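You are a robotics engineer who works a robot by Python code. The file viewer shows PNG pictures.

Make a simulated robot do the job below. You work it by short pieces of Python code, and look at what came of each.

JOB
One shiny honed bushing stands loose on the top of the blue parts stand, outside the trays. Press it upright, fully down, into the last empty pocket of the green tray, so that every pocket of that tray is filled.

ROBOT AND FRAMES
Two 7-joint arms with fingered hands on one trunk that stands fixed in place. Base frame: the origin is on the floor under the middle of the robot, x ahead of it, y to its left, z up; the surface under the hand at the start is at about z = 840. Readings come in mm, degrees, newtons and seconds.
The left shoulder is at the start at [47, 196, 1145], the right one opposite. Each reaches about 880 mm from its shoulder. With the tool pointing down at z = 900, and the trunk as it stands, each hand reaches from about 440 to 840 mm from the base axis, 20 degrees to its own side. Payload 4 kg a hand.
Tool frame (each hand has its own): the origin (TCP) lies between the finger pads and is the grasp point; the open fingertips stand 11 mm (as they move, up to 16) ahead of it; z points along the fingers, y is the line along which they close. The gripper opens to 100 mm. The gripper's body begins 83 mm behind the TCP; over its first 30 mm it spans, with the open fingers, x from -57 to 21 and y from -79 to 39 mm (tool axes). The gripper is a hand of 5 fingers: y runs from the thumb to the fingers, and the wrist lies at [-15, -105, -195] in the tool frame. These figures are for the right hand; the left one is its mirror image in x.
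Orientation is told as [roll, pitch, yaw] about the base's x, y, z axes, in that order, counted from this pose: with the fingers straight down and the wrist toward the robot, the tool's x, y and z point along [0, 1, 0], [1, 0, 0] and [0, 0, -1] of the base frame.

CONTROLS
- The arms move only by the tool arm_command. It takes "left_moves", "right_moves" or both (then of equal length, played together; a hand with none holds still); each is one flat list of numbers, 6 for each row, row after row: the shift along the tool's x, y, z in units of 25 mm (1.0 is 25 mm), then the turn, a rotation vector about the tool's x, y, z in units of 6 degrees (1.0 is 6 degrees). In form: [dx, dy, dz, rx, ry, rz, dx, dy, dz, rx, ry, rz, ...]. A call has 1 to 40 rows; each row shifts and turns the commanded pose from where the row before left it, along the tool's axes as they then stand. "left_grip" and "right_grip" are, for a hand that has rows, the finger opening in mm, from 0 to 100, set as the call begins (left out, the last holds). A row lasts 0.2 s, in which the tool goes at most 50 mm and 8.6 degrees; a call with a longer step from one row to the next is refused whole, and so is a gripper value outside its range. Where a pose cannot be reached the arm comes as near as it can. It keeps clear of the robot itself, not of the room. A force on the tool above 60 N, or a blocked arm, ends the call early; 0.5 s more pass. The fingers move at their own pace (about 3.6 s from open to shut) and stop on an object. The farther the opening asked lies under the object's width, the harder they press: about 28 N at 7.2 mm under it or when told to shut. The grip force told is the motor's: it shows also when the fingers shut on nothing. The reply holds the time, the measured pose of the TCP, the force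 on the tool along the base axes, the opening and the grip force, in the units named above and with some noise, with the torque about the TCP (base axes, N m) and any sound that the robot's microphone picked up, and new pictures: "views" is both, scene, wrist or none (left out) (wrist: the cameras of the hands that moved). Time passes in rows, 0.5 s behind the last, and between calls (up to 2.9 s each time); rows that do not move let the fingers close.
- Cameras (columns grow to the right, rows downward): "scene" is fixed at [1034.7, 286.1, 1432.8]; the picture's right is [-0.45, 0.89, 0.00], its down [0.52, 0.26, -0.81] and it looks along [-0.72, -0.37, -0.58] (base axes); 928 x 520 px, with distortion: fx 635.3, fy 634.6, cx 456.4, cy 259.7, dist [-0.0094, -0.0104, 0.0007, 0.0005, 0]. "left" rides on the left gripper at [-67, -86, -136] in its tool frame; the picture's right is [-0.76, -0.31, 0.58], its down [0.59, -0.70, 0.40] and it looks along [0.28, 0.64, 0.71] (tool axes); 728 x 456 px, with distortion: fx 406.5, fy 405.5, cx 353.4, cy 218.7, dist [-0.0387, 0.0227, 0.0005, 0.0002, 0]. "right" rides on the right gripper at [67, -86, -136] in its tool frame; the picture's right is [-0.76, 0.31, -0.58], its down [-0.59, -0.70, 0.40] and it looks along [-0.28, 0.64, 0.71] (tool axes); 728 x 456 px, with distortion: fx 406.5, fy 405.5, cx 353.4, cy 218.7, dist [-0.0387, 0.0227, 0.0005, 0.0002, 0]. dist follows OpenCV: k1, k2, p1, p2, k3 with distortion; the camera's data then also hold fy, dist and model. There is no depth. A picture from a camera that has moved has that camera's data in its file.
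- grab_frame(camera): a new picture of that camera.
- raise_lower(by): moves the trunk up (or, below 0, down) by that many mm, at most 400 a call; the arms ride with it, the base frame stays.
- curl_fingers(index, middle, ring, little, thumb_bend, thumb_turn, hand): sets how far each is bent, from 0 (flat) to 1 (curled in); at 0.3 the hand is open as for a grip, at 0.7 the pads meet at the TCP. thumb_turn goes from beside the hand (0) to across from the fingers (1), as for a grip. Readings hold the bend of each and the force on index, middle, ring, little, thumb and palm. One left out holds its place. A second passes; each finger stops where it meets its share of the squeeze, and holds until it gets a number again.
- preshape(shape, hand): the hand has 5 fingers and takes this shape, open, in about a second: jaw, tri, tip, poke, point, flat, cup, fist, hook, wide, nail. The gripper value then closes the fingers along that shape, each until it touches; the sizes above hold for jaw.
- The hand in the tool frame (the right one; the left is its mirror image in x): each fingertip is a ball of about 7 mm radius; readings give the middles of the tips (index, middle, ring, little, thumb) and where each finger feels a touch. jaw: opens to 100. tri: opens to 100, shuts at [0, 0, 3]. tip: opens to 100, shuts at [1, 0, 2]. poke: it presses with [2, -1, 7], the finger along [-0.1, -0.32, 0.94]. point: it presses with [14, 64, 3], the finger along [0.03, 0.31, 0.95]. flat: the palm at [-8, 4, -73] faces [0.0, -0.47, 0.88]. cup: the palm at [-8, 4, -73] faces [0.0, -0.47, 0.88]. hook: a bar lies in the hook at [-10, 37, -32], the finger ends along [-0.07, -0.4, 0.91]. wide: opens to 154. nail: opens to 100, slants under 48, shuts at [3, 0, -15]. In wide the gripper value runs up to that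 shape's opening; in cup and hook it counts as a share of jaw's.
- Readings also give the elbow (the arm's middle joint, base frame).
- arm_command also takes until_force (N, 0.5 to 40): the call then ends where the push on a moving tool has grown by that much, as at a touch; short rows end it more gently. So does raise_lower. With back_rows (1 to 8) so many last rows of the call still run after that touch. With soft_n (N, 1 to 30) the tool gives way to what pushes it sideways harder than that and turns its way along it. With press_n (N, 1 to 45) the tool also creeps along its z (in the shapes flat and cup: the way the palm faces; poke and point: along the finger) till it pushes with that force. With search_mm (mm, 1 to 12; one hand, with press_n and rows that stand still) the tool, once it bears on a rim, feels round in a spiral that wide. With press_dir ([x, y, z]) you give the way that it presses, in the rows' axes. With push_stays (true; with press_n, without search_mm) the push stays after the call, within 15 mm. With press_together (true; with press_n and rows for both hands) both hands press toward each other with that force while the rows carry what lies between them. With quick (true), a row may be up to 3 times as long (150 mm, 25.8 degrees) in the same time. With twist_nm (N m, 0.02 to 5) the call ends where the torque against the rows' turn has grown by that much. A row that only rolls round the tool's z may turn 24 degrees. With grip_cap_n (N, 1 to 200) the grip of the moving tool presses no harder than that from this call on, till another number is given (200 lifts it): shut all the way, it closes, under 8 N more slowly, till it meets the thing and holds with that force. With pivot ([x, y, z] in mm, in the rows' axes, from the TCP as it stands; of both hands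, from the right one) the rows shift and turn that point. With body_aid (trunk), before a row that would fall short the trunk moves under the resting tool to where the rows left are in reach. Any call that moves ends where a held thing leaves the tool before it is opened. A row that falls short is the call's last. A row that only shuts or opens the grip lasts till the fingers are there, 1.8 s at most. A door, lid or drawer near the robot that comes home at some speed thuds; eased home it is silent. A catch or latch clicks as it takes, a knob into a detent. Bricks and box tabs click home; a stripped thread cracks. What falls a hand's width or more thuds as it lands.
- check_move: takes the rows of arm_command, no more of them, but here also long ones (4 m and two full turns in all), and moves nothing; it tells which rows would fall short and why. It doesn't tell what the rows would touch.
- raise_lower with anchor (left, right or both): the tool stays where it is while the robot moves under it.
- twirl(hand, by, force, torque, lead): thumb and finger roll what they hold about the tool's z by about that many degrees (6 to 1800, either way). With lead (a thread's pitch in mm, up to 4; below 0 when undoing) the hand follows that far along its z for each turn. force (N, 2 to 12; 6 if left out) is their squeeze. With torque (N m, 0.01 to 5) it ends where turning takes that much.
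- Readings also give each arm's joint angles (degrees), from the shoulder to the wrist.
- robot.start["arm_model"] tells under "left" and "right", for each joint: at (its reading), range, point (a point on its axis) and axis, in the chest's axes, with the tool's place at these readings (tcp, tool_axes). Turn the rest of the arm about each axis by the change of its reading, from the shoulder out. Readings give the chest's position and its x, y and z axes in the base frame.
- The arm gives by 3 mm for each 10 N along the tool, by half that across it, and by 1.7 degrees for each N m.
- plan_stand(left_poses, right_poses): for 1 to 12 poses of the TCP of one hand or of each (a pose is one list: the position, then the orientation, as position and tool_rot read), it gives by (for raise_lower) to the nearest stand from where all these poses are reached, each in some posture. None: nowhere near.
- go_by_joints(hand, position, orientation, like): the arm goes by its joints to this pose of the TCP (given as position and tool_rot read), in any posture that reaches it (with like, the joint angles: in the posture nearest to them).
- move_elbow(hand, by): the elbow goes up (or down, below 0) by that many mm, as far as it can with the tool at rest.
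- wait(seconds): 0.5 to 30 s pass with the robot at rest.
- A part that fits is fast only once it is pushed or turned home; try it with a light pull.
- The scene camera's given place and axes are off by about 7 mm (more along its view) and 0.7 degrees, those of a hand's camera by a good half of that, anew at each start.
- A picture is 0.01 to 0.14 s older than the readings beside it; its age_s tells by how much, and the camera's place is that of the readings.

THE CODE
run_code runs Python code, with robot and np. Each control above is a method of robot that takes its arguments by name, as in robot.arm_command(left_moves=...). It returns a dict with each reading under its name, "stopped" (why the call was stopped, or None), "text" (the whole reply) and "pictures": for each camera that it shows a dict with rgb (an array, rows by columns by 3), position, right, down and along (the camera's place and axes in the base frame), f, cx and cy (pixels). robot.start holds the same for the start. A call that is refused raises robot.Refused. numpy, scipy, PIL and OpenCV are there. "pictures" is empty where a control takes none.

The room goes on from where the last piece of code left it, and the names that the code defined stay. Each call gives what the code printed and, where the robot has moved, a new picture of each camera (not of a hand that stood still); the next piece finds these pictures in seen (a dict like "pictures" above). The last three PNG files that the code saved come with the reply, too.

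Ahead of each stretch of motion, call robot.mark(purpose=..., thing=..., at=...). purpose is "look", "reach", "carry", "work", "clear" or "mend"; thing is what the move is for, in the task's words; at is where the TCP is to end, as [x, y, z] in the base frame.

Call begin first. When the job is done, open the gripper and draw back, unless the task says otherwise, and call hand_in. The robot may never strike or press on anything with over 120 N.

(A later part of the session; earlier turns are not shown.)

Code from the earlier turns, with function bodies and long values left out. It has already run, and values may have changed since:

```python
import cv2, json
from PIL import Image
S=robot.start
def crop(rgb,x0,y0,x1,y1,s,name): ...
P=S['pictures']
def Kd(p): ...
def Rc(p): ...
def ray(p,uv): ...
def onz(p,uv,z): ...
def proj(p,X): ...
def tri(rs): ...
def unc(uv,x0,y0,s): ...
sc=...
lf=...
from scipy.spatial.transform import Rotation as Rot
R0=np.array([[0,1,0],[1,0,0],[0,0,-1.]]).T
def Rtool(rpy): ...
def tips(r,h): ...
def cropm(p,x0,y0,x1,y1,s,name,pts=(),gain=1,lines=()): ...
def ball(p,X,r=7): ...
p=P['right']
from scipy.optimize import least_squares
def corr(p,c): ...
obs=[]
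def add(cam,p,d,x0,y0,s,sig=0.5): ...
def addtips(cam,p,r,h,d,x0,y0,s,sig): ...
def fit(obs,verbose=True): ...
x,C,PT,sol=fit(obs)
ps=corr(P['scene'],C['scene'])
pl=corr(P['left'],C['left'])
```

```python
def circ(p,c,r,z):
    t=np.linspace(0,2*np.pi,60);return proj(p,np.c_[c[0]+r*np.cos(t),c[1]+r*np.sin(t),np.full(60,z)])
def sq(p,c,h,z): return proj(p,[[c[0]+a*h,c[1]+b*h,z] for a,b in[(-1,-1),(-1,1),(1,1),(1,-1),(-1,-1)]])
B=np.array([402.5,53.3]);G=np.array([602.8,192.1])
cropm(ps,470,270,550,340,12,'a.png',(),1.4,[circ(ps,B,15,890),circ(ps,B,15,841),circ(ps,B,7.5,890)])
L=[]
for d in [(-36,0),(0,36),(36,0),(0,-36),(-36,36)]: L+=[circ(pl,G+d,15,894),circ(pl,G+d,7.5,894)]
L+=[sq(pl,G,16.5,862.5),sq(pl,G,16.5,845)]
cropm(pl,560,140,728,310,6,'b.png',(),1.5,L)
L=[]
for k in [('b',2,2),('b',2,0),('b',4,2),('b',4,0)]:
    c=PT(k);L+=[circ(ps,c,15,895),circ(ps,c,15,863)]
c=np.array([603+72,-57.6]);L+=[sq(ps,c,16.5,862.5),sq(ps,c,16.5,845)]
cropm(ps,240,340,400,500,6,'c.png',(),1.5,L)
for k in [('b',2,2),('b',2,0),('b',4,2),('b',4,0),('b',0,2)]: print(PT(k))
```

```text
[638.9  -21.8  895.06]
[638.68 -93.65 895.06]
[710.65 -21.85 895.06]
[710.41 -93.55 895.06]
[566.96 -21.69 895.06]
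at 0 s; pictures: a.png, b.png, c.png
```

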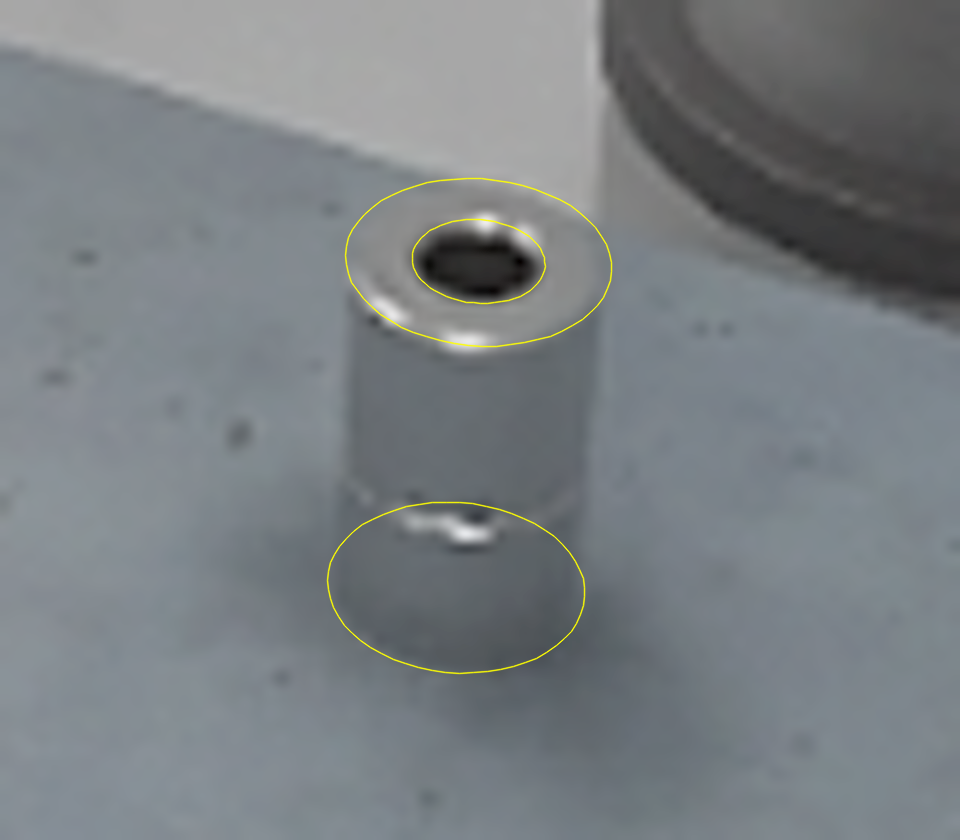

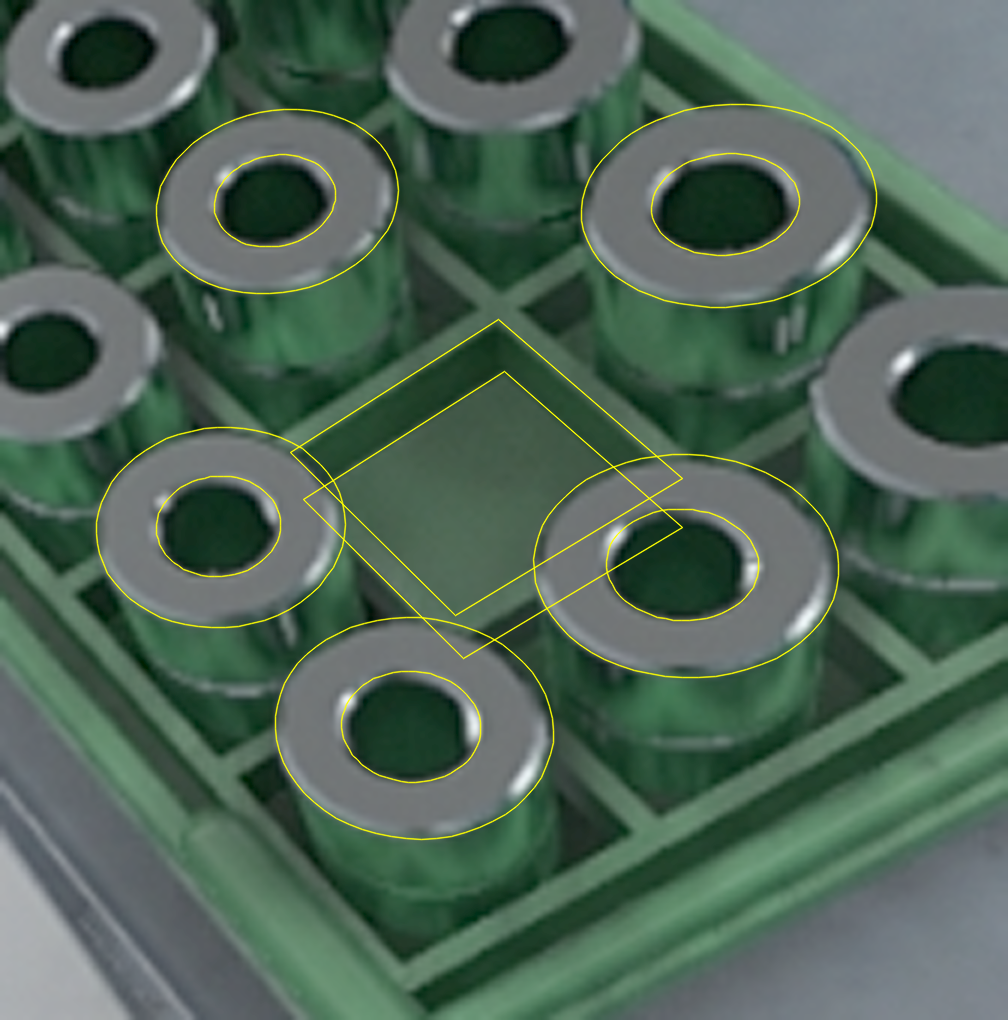

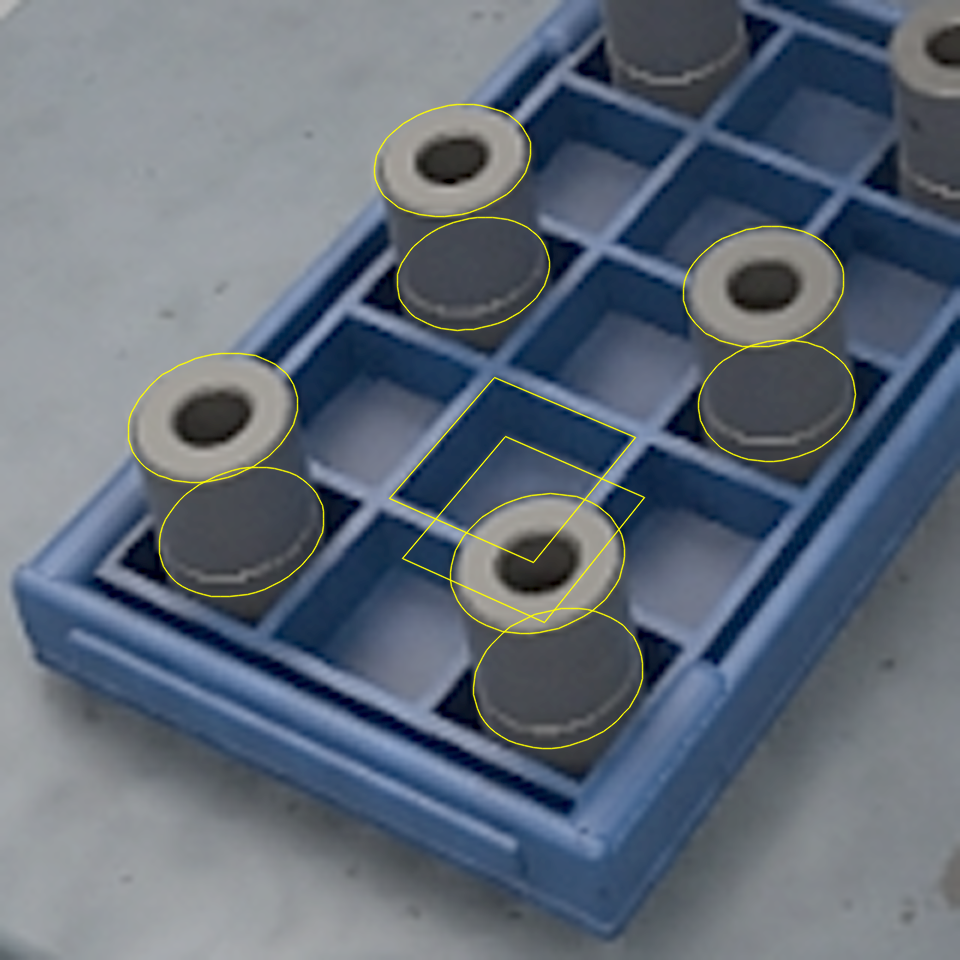

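```python
from scipy.spatial.transform import Slerp
from scipy.interpolate import CubicSpline
def rows_from(p0,R_0,poses):
    rows=[];p=np.array(p0,float);R=R_0
    for q,Q in poses:
        rows+=list(R.T@(q-p)/25)+list(np.degrees(Rot.from_matrix(R.T@Q).as_rotvec())/6);p,R=np.array(q,float),Q
    return [float(v) for v in rows]
def bez(ctrl,t):
    c=[np.array(a,float) for a in ctrl]
    while len(c)>1:c=[(1-t)*a+t*b for a,b in zip(c,c[1:])]
    return c[0]
def path(p0,Ra,ctrl,Rb,n,ease=True):
    sl=Slerp([0,1],Rot.from_matrix([Ra,Rb]));out=[]
    for i in range(1,n+1):
        t=i/n;s=(0.5-0.5*np.cos(np.pi*t)) if ease else t
        out.append((bez([p0]+list(ctrl),s),sl(min(s,1)).as_matrix()))
    return out
p0=np.array(S['left_position']);Ra=Rtool(S['left_tool_rot'])
for yaw in (-45,-50,-40):
    Rg=Rtool([0,0,yaw])
    print(robot.plan_stand(left_poses=[[402.5,53,882,0,0,yaw],[402.5,53,960,0,0,yaw],[602.8,192,960,0,0,yaw],[602.8,192,884,0,0,yaw]])['text'])
    po=path(p0,Ra,[[402.5,53,1020],[402.5,53,935]],Rg,14)+[(np.array(q,float),Rg) for q in ([402.5,53,905],[402.5,53,882],[402.5,53,920],[440,80,950],[500,120,960],[560,160,960],[602.8,192,955],[602.8,192,920],[602.8,192,884])]
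    print(robot.check_move(left_moves=rows_from(p0,Ra,po))['text'])
```

```text
by: 0.0
every row is in reach
left fingertips at the last pose, as now bent (base frame): [[638.0, 150.0, 885.0], [651.0, 160.0, 881.0], [664.0, 171.0, 885.0], [671.0, 186.0, 906.0], [562.0, 234.0, 882.0]]
by: 0.0
every row is in reach
left fingertips at the last pose, as now bent (base frame): [[634.0, 147.0, 885.0], [648.0, 156.0, 881.0], [662.0, 166.0, 885.0], [670.0, 180.0, 906.0], [566.0, 237.0, 882.0]]
by: 0.0
every row is in reach
left fingertips at the last pose, as now bent (base frame): [[641.0, 152.0, 885.0], [654.0, 164.0, 881.0], [665.0, 176.0, 885.0], [671.0, 191.0, 906.0], [559.0, 229.0, 882.0]]
at 0 s; pictures: scene
```

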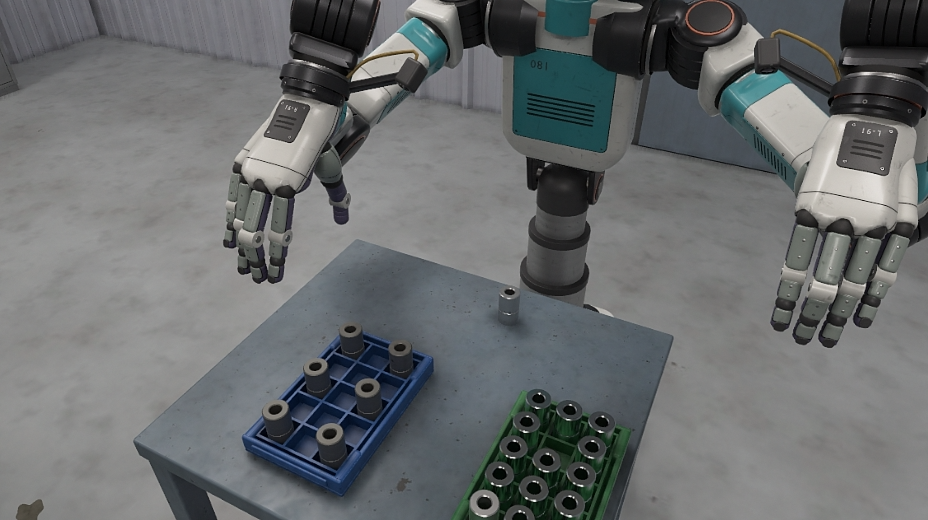

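```python
Rg=Rtool([0,0,-45])
cmd=[p0.copy(),Ra.copy()]
def show(r):
    print('stopped',r['stopped'])
    print('\n'.join(l for l in r['text'].split('\n') if not l.startswith('right_')))
def go(ctrl,R,n,extra=0,ease=True,**kw):
    po=path(cmd[0],cmd[1],ctrl,R,n,ease);po+=[po[-1]]*extra
    r=robot.arm_command(left_moves=rows_from(cmd[0],cmd[1],po),**kw)
    if r['stopped']: cmd[:]=[np.array(r['left_position']),Rtool(r['left_tool_rot'])]
    else: cmd[:]=[np.array(ctrl[-1],float),R]
    show(r);return r
robot.mark(purpose='reach',thing='shiny honed bushing',at=[402.5,53.3,920])
r=robot.preshape(shape='tip',hand='left');print(r['left_fingertips'],r['left_opening'])
r1=go([[415,80,1010],[402.5,53.3,920]],Rg,14,left_grip=52)
```

```text
[[-0.7, 55.7, 0.3], [8.8, -10.8, -28.8], [24.0, -15.0, -34.6], [35.6, -13.1, -41.2], [-0.1, -57.2, 3.1]] 99.8
stopped None
t: 4.2
left_position: [403.9, 53.7, 919.2]
left_tool_rot: [-0.1, 0.0, -45.1]
left_ft_force: [-0.2, -0.4, 0.0]
left_ft_torque: [0.01, 0.01, 0.02]
left_opening: 51.6
left_grip_force: 0.2
left_shape: tip
left_bend: [0.49, 0.91, 0.94, 0.96, 0.49, 1.0]
left_finger forces: [0.0, 0.0, 0.1, 0.0, 0.0, 0.0]
left_fingertips: [[-0.5, 32.8, 4.4], [7.9, -13.2, -32.0], [24.3, -17.5, -40.6], [33.1, -15.5, -49.7], [0.1, -33.5, 2.8]]
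left_joint angles: [49.6, 41.4, -45.9, 136.9, 53.8, -87.4, 28.1]
left_elbow: [253.6, 407.9, 969.7]
left joints allow a turn about the tool's z of: [220.0, -110.0]
trunk travel left (down, up): [-344.0, 403.0]
chest position: [27.4, 0.4, 1148.0]
chest axes: [[0.9959, -0.0002, -0.0903], [0.0002, 1.0, 0.0], [0.0903, 0.0, 0.9959]]
at 4 s; pictures: scene, left
```

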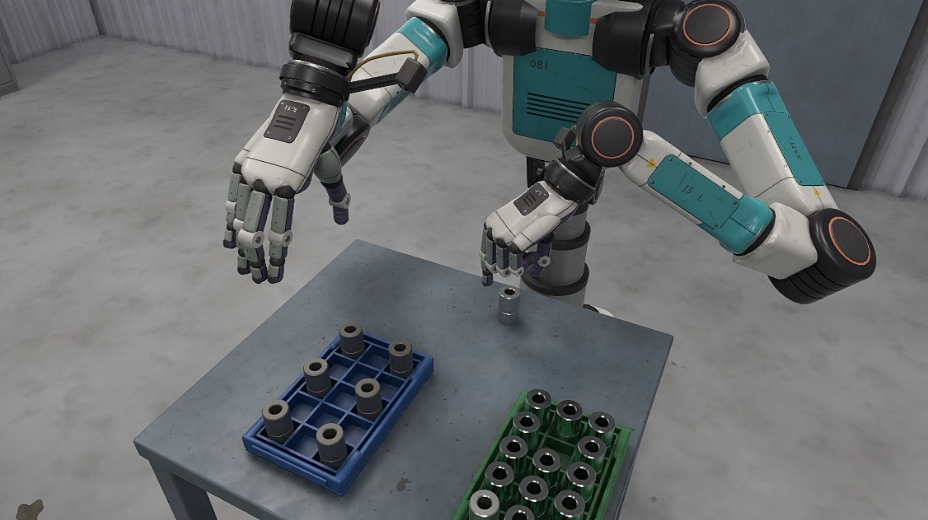

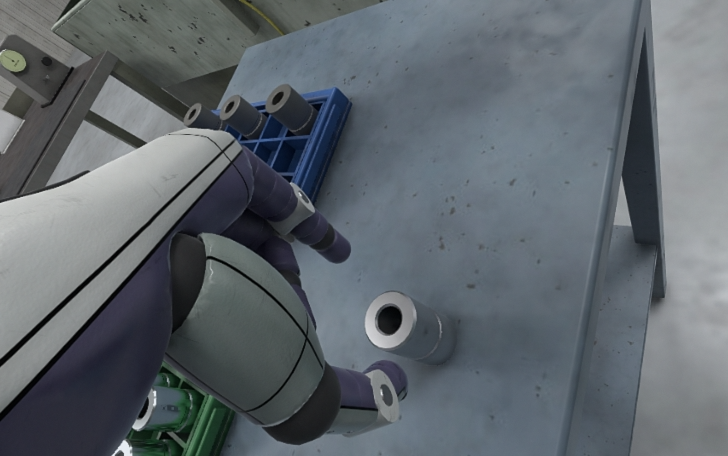

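```python
P1=dict(seen)
p=corr(P1['left'],C['left'])
T=tips(r1,'left')
cropm(p,300,210,480,420,5,'a.png',(),1.3,[circ(p,B,14.25,889.5),circ(p,B,14.25,841),circ(p,B,7.5,889.5),ball(p,T[0]),ball(p,T[4])])
cropm(p,170,70,370,220,5,'b.png',proj(p,[PT(('b',2,0)),PT(('b',4,0)),[567,-93.6,895],PT(('c',.5,.5))]),1.3)
cropm(corr(P1['scene'],C['scene']),460,200,580,340,7,'c.png',(),1.5,[ball(ps,T[0]),ball(ps,T[4])])
```

```text
at 4 s; pictures: a.png, b.png, c.png
```

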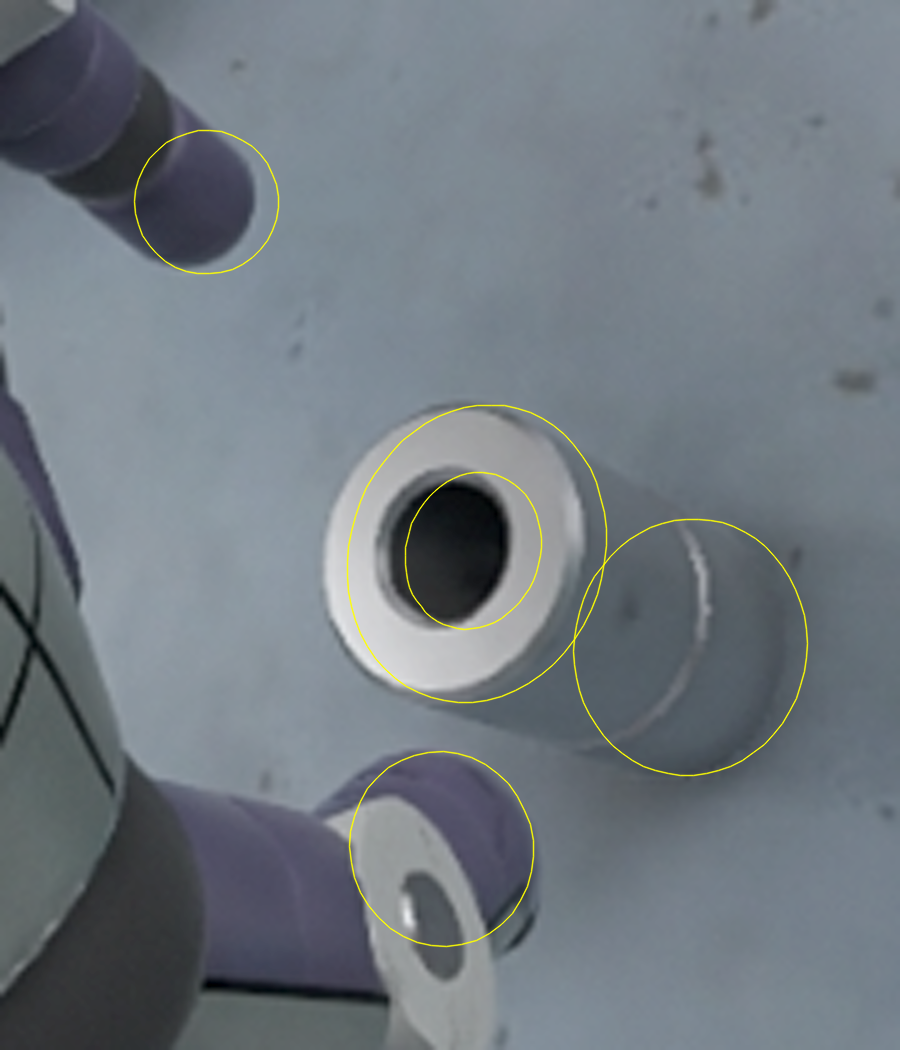

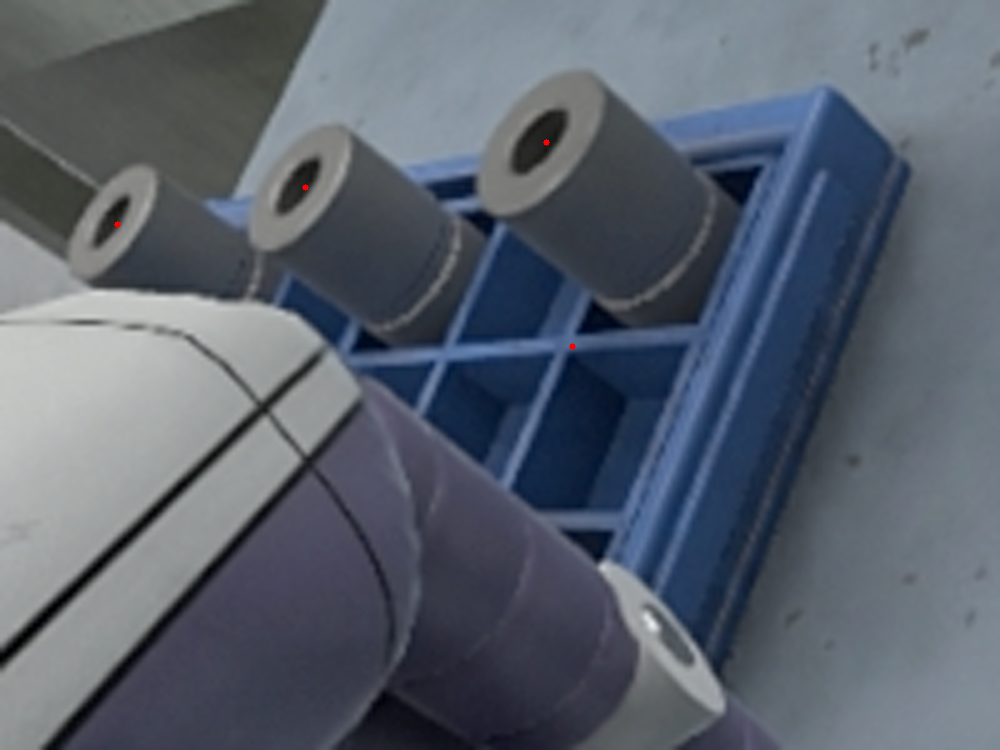

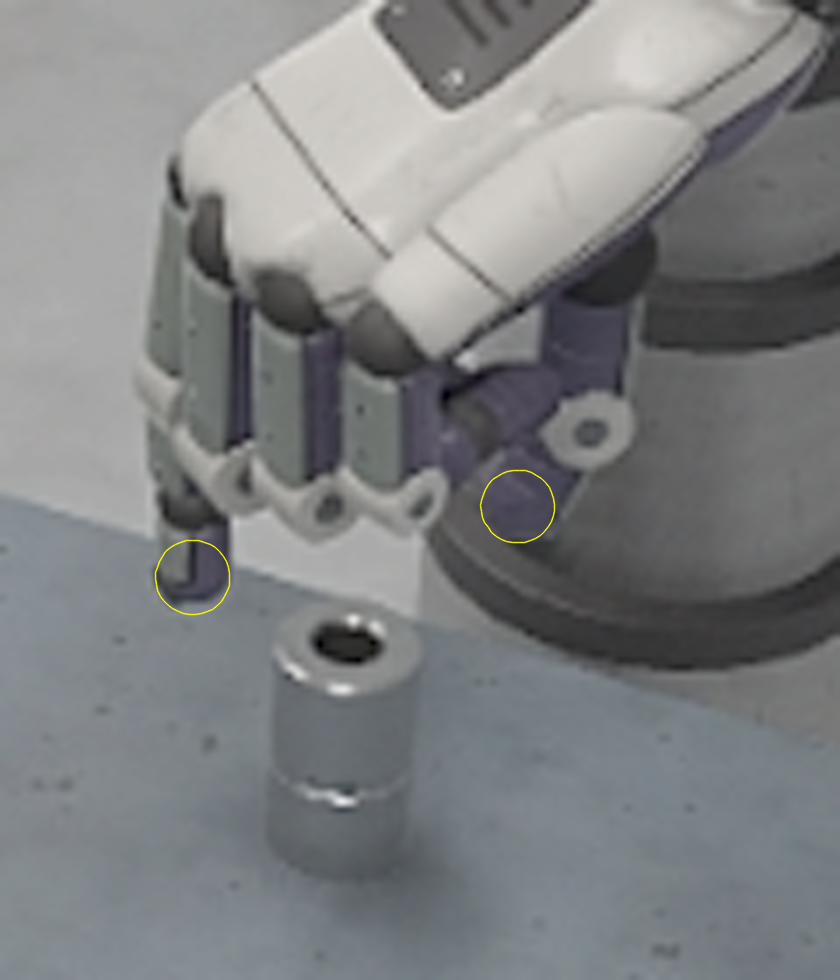

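```python
add('left',P1['left'],{('f','B'):(447,546)},300,210,5,0.8)
add('scene',P['scene'],{('f','B'):(477,263)},470,270,12,0.4)
add('left',P1['left'],{('b',2,0):(300,186),('b',4,0):(111,222),('b',0,0):(540,141),('c',.5,.5):(563,345),('c',1.5,.5):(446,353)},170,70,5,0.7)
add('scene',P['scene'],{('b',0,0):(602,96)},230,310,5)
addtips('left',P1['left'],r1,'left',{0:(187,196),4:(435,848)},300,210,5,2.5)
addtips('scene',P1['scene'],r1,'left',{0:(193,568),4:(520,505)},460,200,7,1.0)
x,C,PT,sol=fit(obs)
ps=corr(P['scene'],C['scene']);p=corr(P1['left'],C['left'])
B=PT(('f','B'));
def intool(p,uv,r,axis,val):
    o,v=ray(p,uv);R=Rtool(r['left_tool_rot']);o=R.T@(o-r['left_position']);v=R.T@v
    return o+v*(val-o[axis])/v[axis]
for uv,xx in [((240,482),19),((328,510),35),((420,505),49),((588,432),9)]: print(intool(ps,unc(uv,460,200,7),r1,0,xx))
cropm(p,300,210,480,420,5,'a.png',(),1.3,[circ(p,B,14.25,B[2]),circ(p,B,14.25,x[27]),circ(p,B,7.5,B[2]),ball(p,T[0]),ball(p,T[4])])
g=robot.grab_frame(camera='left');print(g.keys());print(g['text'])
```

```text
cost 25.322252530295717 198 max 2.5403635016314183
[[ 0.84 -2.04 -0.46 -0.58  0.34  0.03]
 [ 0.09 -1.38 -1.75  0.27  0.42 -0.12]
 [ 4.25  1.15 -0.04  0.22 -0.05 -0.45]]
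green [603.12 192.07  -0.02  35.94 894.27 862.92] [0.48 0.36 0.13 0.06 0.66 0.69]
blue [603.52 -57.41  -0.01] table 841.0821827106072 0.9250261294950216 btop 895.3066862273236
('f', 'B') [404.18  53.56 890.55] [0.63 0.45 0.83]
[ 19.    32.41 -31.72]
[ 35.    21.94 -34.56]
[ 49.    10.75 -43.25]
[  9.   -41.98 -18.8 ]
dict_keys(['stopped', 'text', 'taken', 'pictures'])
taken
at 4 s; pictures: a.png
```

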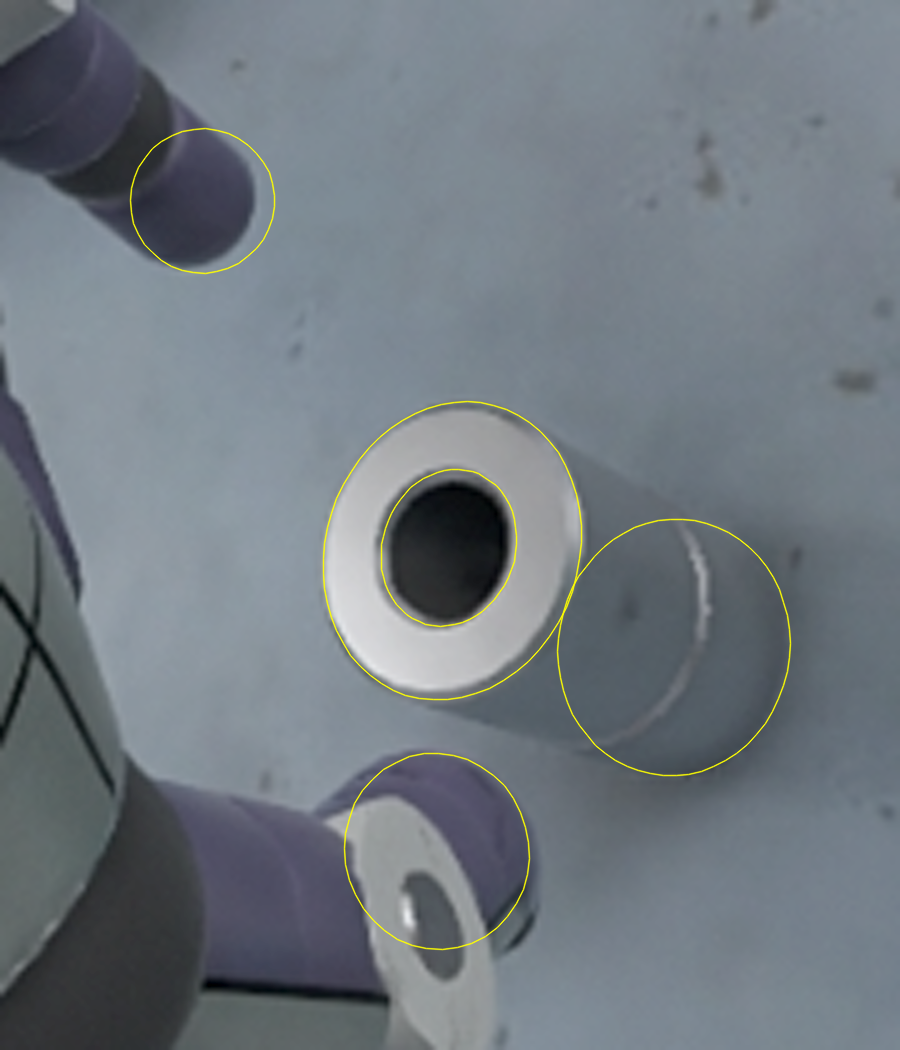

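```python
camoff=Rtool(S['left_tool_rot']).T@(P['left']['position']-np.array(S['left_position']))
cur=np.mean([robot.grab_frame(camera='left')['pictures']['left']['position'] for _ in range(3)]+[P1['left']['position']],0)-Rtool(r1['left_tool_rot'])@camoff
print(camoff,cur)
cmd[0]=(cur+np.array(r1['left_position']))/2
robot.mark(purpose='reach',thing='shiny honed bushing',at=[404.1,53.6,885.5])
r=go([[404.1,53.6,885.5]],Rg,5)
if np.linalg.norm(np.array(r['left_position'])-cmd[0])<2 and not r['stopped']:
    r2=go([cmd[0]],Rg,1,extra=2,left_grip=0,grip_cap_n=16)
```

```text
[ -66.8  -85.6 -135.9] [403.57  52.95 920.18]
stopped None
t: 5.7
left_position: [403.7, 54.2, 885.3]
left_tool_rot: [-0.1, 0.0, -45.1]
left_ft_force: [-0.5, 0.4, -0.2]
left_ft_torque: [0.02, 0.0, 0.0]
left_opening: 51.6
left_grip_force: 0.1
left_shape: tip
left_bend: [0.49, 0.91, 0.94, 0.96, 0.49, 1.0]
left_finger forces: [0.0, 0.0, 0.0, 0.0, 0.0, 0.0]
left_fingertips: [[-0.5, 32.8, 4.4], [7.9, -13.2, -32.0], [24.3, -17.5, -40.6], [33.1, -15.5, -49.7], [0.1, -33.5, 2.8]]
left_joint angles: [45.2, 42.4, -48.0, 136.0, 48.9, -83.1, 26.5]
left_elbow: [234.1, 410.9, 950.5]
left joints allow a turn about the tool's z of: [220.0, -50.0]
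trunk travel left (down, up): [-344.0, 403.0]
chest position: [27.3, 0.5, 1148.0]
chest axes: [[0.9959, -0.0002, -0.0903], [0.0002, 1.0, -0.0001], [0.0903, 0.0, 0.9959]]
stopped None
t: 8.3
left_position: [403.4, 53.9, 884.3]
left_tool_rot: [-0.1, 0.0, -45.1]
left_ft_force: [-0.1, -0.3, -0.7]
left_mean force: [0.0, -0.02, -0.08]
left_ft_torque: [0.0, 0.0, -0.01]
left_opening: 23.9
left_grip_force: 12.0
left_shape: tip
left_bend: [0.61, 0.99, 1.0, 1.0, 0.59, 1.0]
left_finger forces: [10.7, 0.1, 0.1, 0.1, 10.7, 0.0]
left_fingertips: [[-0.9, 16.7, 4.7], [8.2, -16.1, -44.6], [22.5, -19.4, -51.6], [31.7, -18.4, -60.9], [0.6, -21.3, 2.9]]
left_touch: [[-0.2, 13.6, 4.6], -, -, -, [0.4, -16.0, 3.1]]
left_joint angles: [45.1, 42.4, -48.0, 135.9, 48.9, -83.0, 26.4]
left_elbow: [234.1, 410.9, 950.5]
left joints allow a turn about the tool's z of: [220.0, -50.0]
trunk travel left (down, up): [-344.0, 403.0]
chest position: [27.4, 0.5, 1148.0]
chest axes: [[0.9959, -0.0002, -0.0903], [0.0002, 1.0, -0.0001], [0.0903, 0.0, 0.9959]]
at 8 s; pictures: scene, left
```

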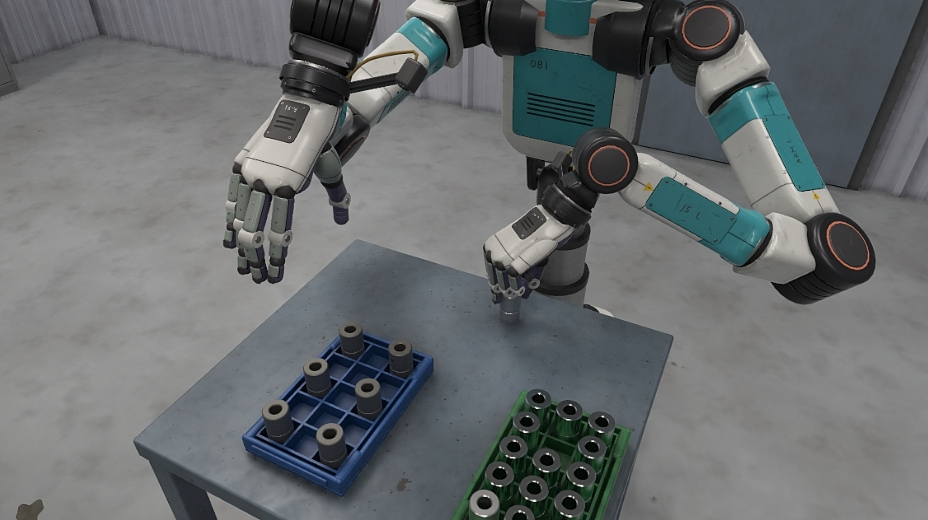

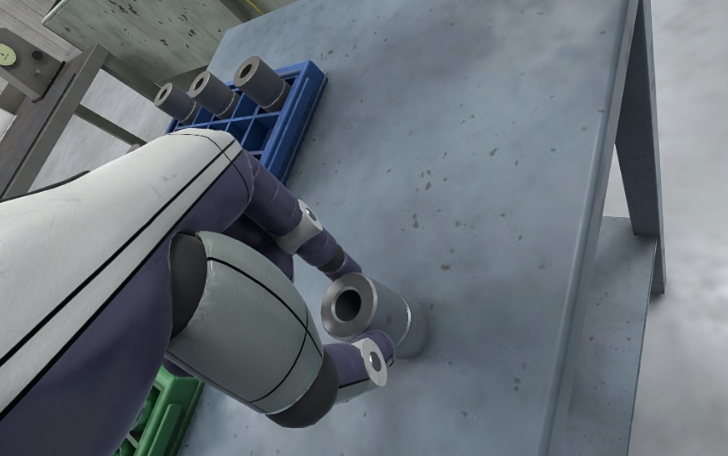

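```python
P2=dict(seen)
p=corr(P2['left'],C['left'])
Bc=np.array(r2['left_position'])+Rg@[0,-1.8,0]
print(Bc)
cropm(p,290,230,460,410,6,'a.png',(),1.3,[circ(p,Bc,14.25,B[2]),circ(p,Bc,14.25,x[27]),circ(p,Bc,7.5,B[2]),circ(p,Bc,14.25,860)])
q=corr(P2['scene'],C['scene'])
cropm(q,470,260,550,340,12,'b.png',(),1.5,[circ(q,Bc,14.25,B[2]),circ(q,Bc,14.25,x[27])])
```

```text
[402.13  55.17 884.3 ]
at 8 s; pictures: a.png, b.png
```

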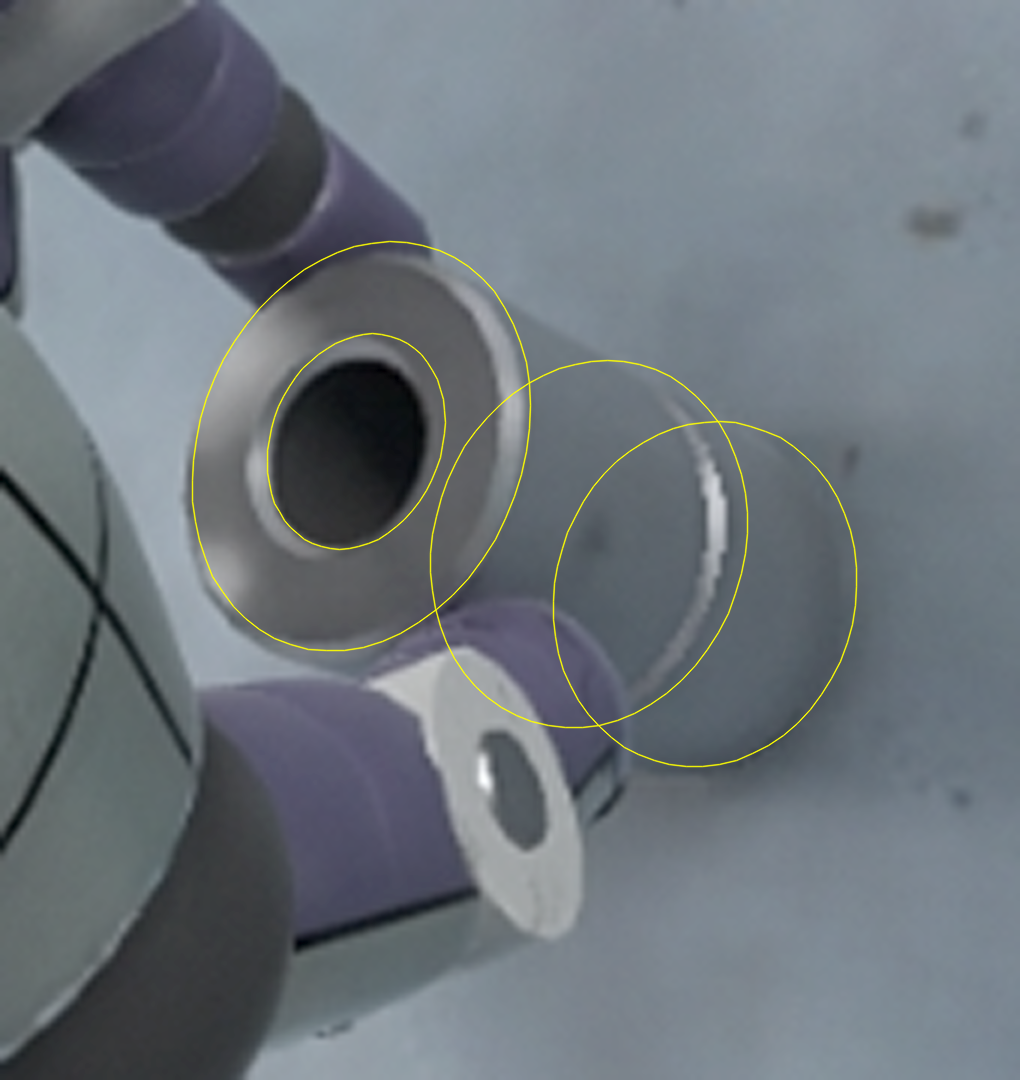

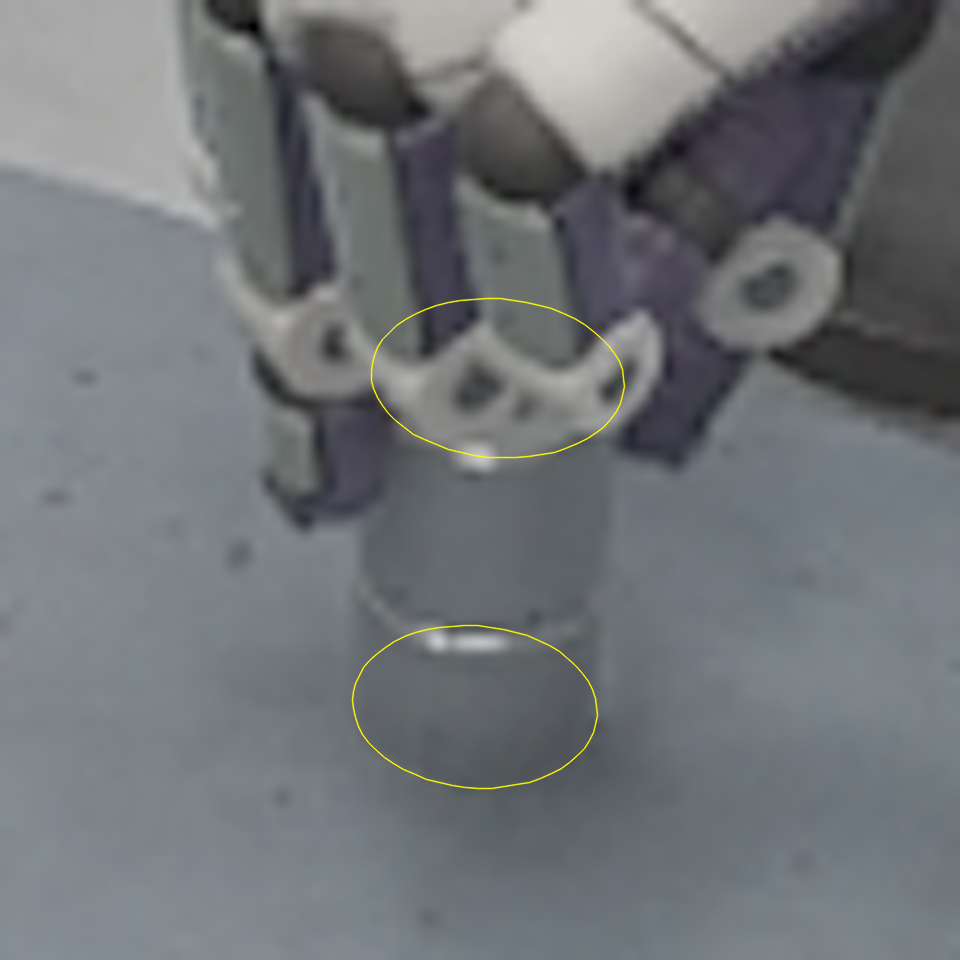

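```python
G=np.array([x[18],x[19]])
off=np.array([0.2,-2.3,0])
tgt=np.r_[G,948]-Rg@off
cmd[0]=np.array([403.7,53.9,885.0])
ctrl=[[403.7,53.9,990],[500,120,975],[tgt[0],tgt[1],985],tgt]
po=path(cmd[0],Rg,ctrl,Rg,16);print(np.array([q for q,_ in po]))
print(robot.check_move(left_moves=rows_from(cmd[0],Rg,po))['text'])
robot.mark(purpose='carry',thing='shiny honed bushing',at=[float(v) for v in tgt])
r3=go(ctrl,Rg,16)
```

```text
[[403.75  53.94 888.97]
 [404.52  54.46 899.97]
 [407.59  56.57 915.62]
 [414.97  61.62 932.79]
 [428.31  70.74 948.61]
 [448.17  84.29 961.13]
 [473.69 101.67 969.53]
 [502.59 121.31 973.94]
 [531.73 141.08 974.97]
 [557.86 158.77 973.31]
 [578.5  172.71 969.59]
 [592.55 182.19 964.43]
 [600.41 187.49 958.63]
 [603.72 189.71 953.24]
 [604.54 190.27 949.4 ]
 [604.6  190.31 948.  ]]
every row is in reach
left fingertips at the last pose, as now bent (base frame): [[615.0, 178.0, 945.0], [598.0, 208.0, 994.0], [606.0, 221.0, 1001.0], [614.0, 226.0, 1010.0], [589.0, 205.0, 946.0]]
stopped None
t: 12.4
left_position: [605.5, 191.4, 948.8]
left_tool_rot: [-0.1, 0.0, -45.0]
left_ft_force: [0.4, -0.4, -1.7]
left_ft_torque: [-0.02, -0.05, -0.04]
left_opening: 22.8
left_grip_force: 15.7
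left_shape: tip
left_bend: [0.61, 1.0, 1.0, 1.0, 0.59, 1.0]
left_finger forces: [13.9, 0.0, 0.1, 0.0, 13.9, 0.0]
left_fingertips: [[-0.9, 16.7, 4.7], [8.3, -16.0, -49.0], [23.0, -19.8, -54.9], [31.6, -16.3, -62.6], [-1.8, -21.4, 3.0]]
left_touch: [[0.2, 12.8, 4.4], -, -, -, [-0.6, -15.9, 3.5]]
left_joint angles: [61.2, 41.7, -37.9, 92.7, 71.0, -80.1, -10.9]
left_elbow: [281.6, 412.3, 1015.1]
left joints allow a turn about the tool's z of: [100.0, -200.0]
trunk travel left (down, up): [-344.0, 403.0]
chest position: [27.5, 0.6, 1148.0]
chest axes: [[0.9959, 0.0005, -0.0904], [-0.0005, 1.0, -0.0001], [0.0904, 0.0002, 0.9959]]
at 12 s; pictures: scene, left
```

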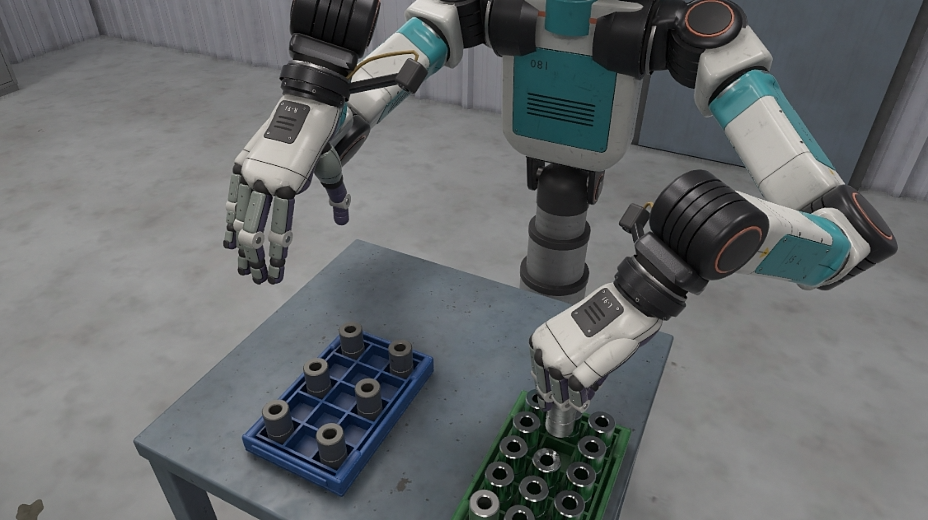

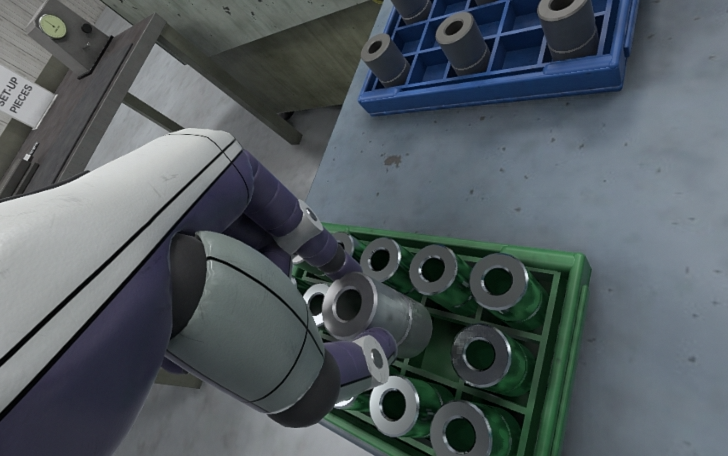

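```python
P3=dict(seen)
fr=[robot.grab_frame(camera='left')['pictures']['left'] for _ in range(6)]+[P3['left']]
pm=dict(P3['left'])
for k in('position','right','down','along'):pm[k]=np.mean([f[k] for f in fr],0)
pm['rgb']=np.mean([f['rgb'] for f in fr],0).astype(np.uint8)
P3['left']=pm
tcp3=pm['position']-Rtool(r3['left_tool_rot'])@camoff;print(tcp3,np.std([f['position'] for f in fr],0))
p=corr(pm,C['left']);q=corr(P3['scene'],C['scene'])
Bc=tcp3+Rg@off;zt=tcp3[2]+5.8;print(Bc)
def held(p,Bc,zt):return [circ(p,Bc,14.25,zt),circ(p,Bc,7.5,zt),circ(p,Bc,14.25,zt-49.5),circ(p,Bc,14.25,zt-27)]
def nb(p):
    L=[sq(p,G,16.5,863)]
    for d in [(-36,0),(0,36),(36,0),(0,-36),(-36,36),(-36,-36),(36,-36)]: L+=[circ(p,G+d,14.25,894.3),circ(p,G+d,7.5,894.3)]
    return L
cropm(p,300,225,560,456,5,'a.png',(),1.3,held(p,Bc,zt)+nb(p))
cropm(q,500,360,630,490,8,'b.png',(),1.5,held(q,Bc,zt)+nb(q))
```

```text
[605.6  190.74 949.28] [0. 0. 0.]
[604.11 192.51 949.28]
at 12 s; pictures: a.png, b.png
```

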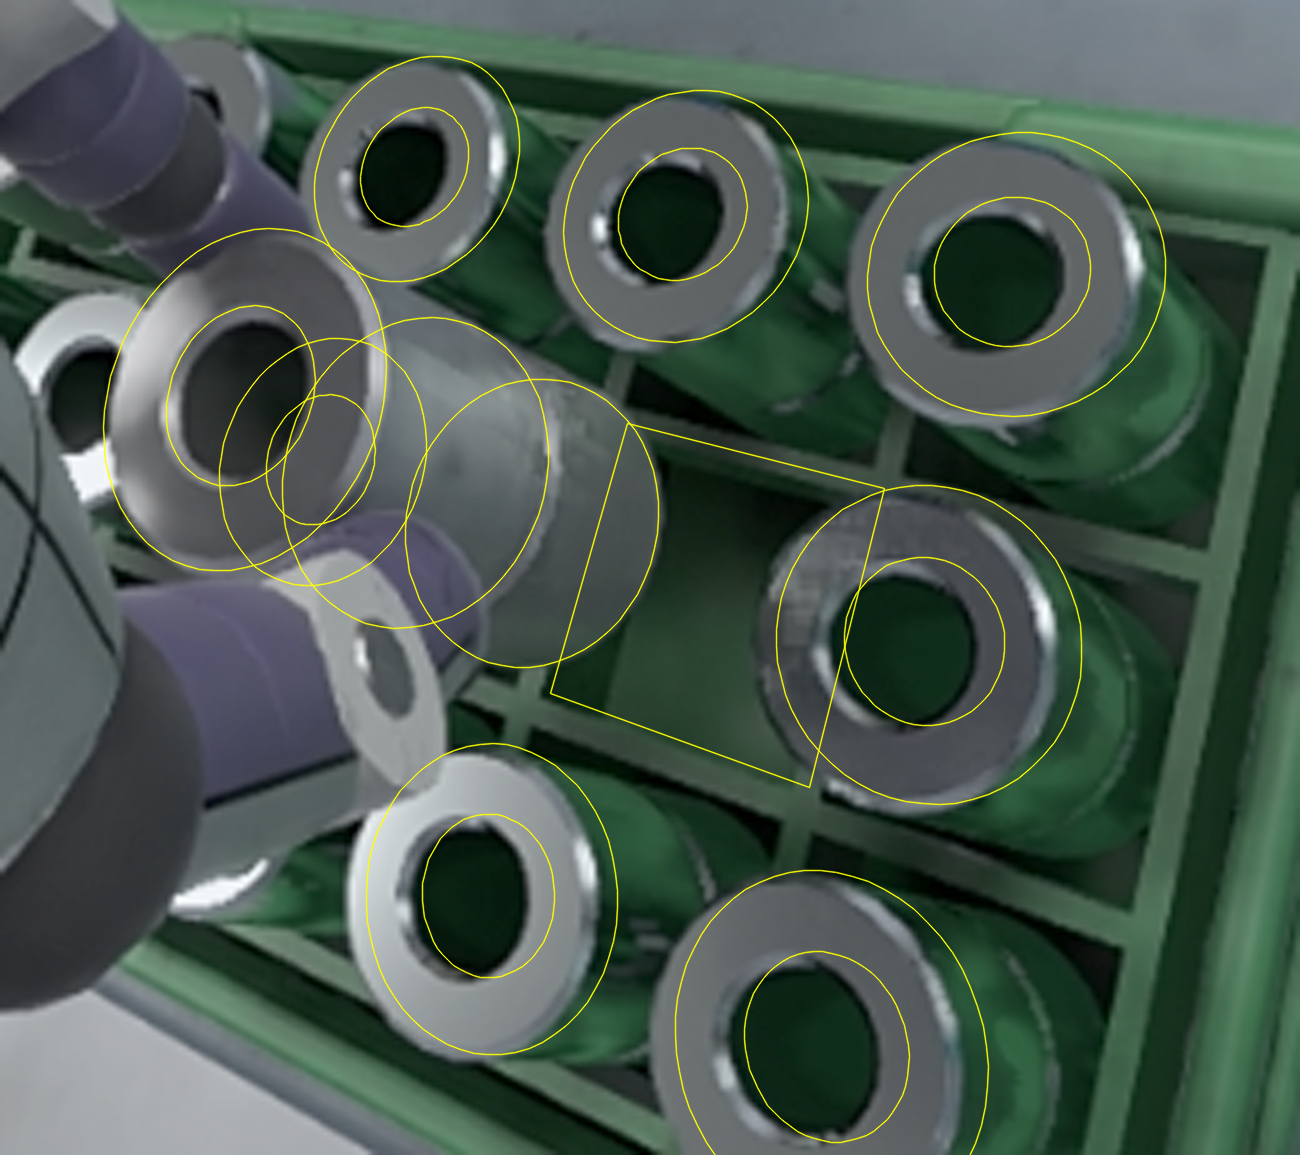

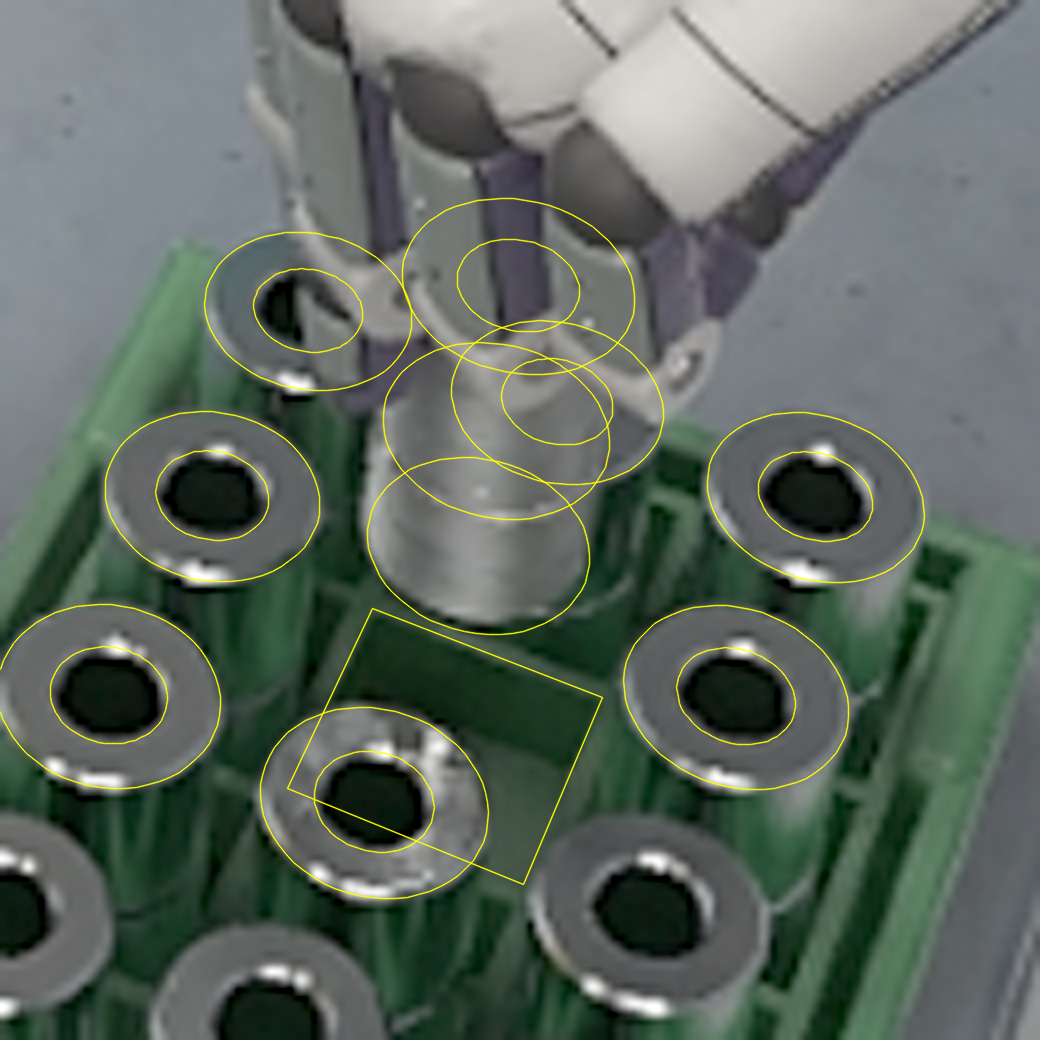

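```python
cmd[0]=np.array([605.3,190.8,948.8])
robot.mark(purpose='carry',thing='shiny honed bushing',at=[605.3,190.4,888.5])
r4=go([[605.3,190.4,884.5]],Rg,14,ease=False,until_force=4)
```

```text
stopped stopped in row 12 (left hand): the force on the tool changed by as much as was asked; the commanded pose now lies on the row's line, as far along as the tool got
t: 15.3
left_position: [604.6, 189.0, 905.9]
left_tool_rot: [0.1, 0.1, -45.1]
left_ft_force: [-0.1, 0.6, -2.9]
left_ft_torque: [0.03, -0.01, -0.03]
left_opening: 22.9
left_grip_force: 15.8
left_shape: tip
left_bend: [0.61, 1.0, 1.0, 1.0, 0.59, 1.0]
left_finger forces: [14.3, 0.0, 0.0, 0.0, 14.4, 0.1]
left_fingertips: [[-0.4, 15.7, 2.7], [8.3, -16.0, -49.0], [23.0, -19.8, -54.9], [31.6, -16.3, -62.6], [-0.6, -21.6, 3.2]]
left_touch: [[1.3, 12.5, 2.0], -, -, -, [-0.3, -16.2, 3.0]]
left_joint angles: [56.6, 41.7, -38.5, 92.3, 69.0, -75.7, -12.6]
left_elbow: [269.9, 411.5, 995.1]
left joints allow a turn about the tool's z of: [100.0, -190.0]
trunk travel left (down, up): [-344.0, 402.0]
chest position: [27.5, 0.6, 1147.9]
chest axes: [[0.9959, 0.0001, -0.0904], [-0.0001, 1.0, -0.0001], [0.0904, 0.0001, 0.9959]]
stopped in row 12 (left hand): the force on the tool changed by as much as was asked; the commanded pose now lies on the row's line, as far along as the tool got
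at 15 s; pictures: scene, left
```

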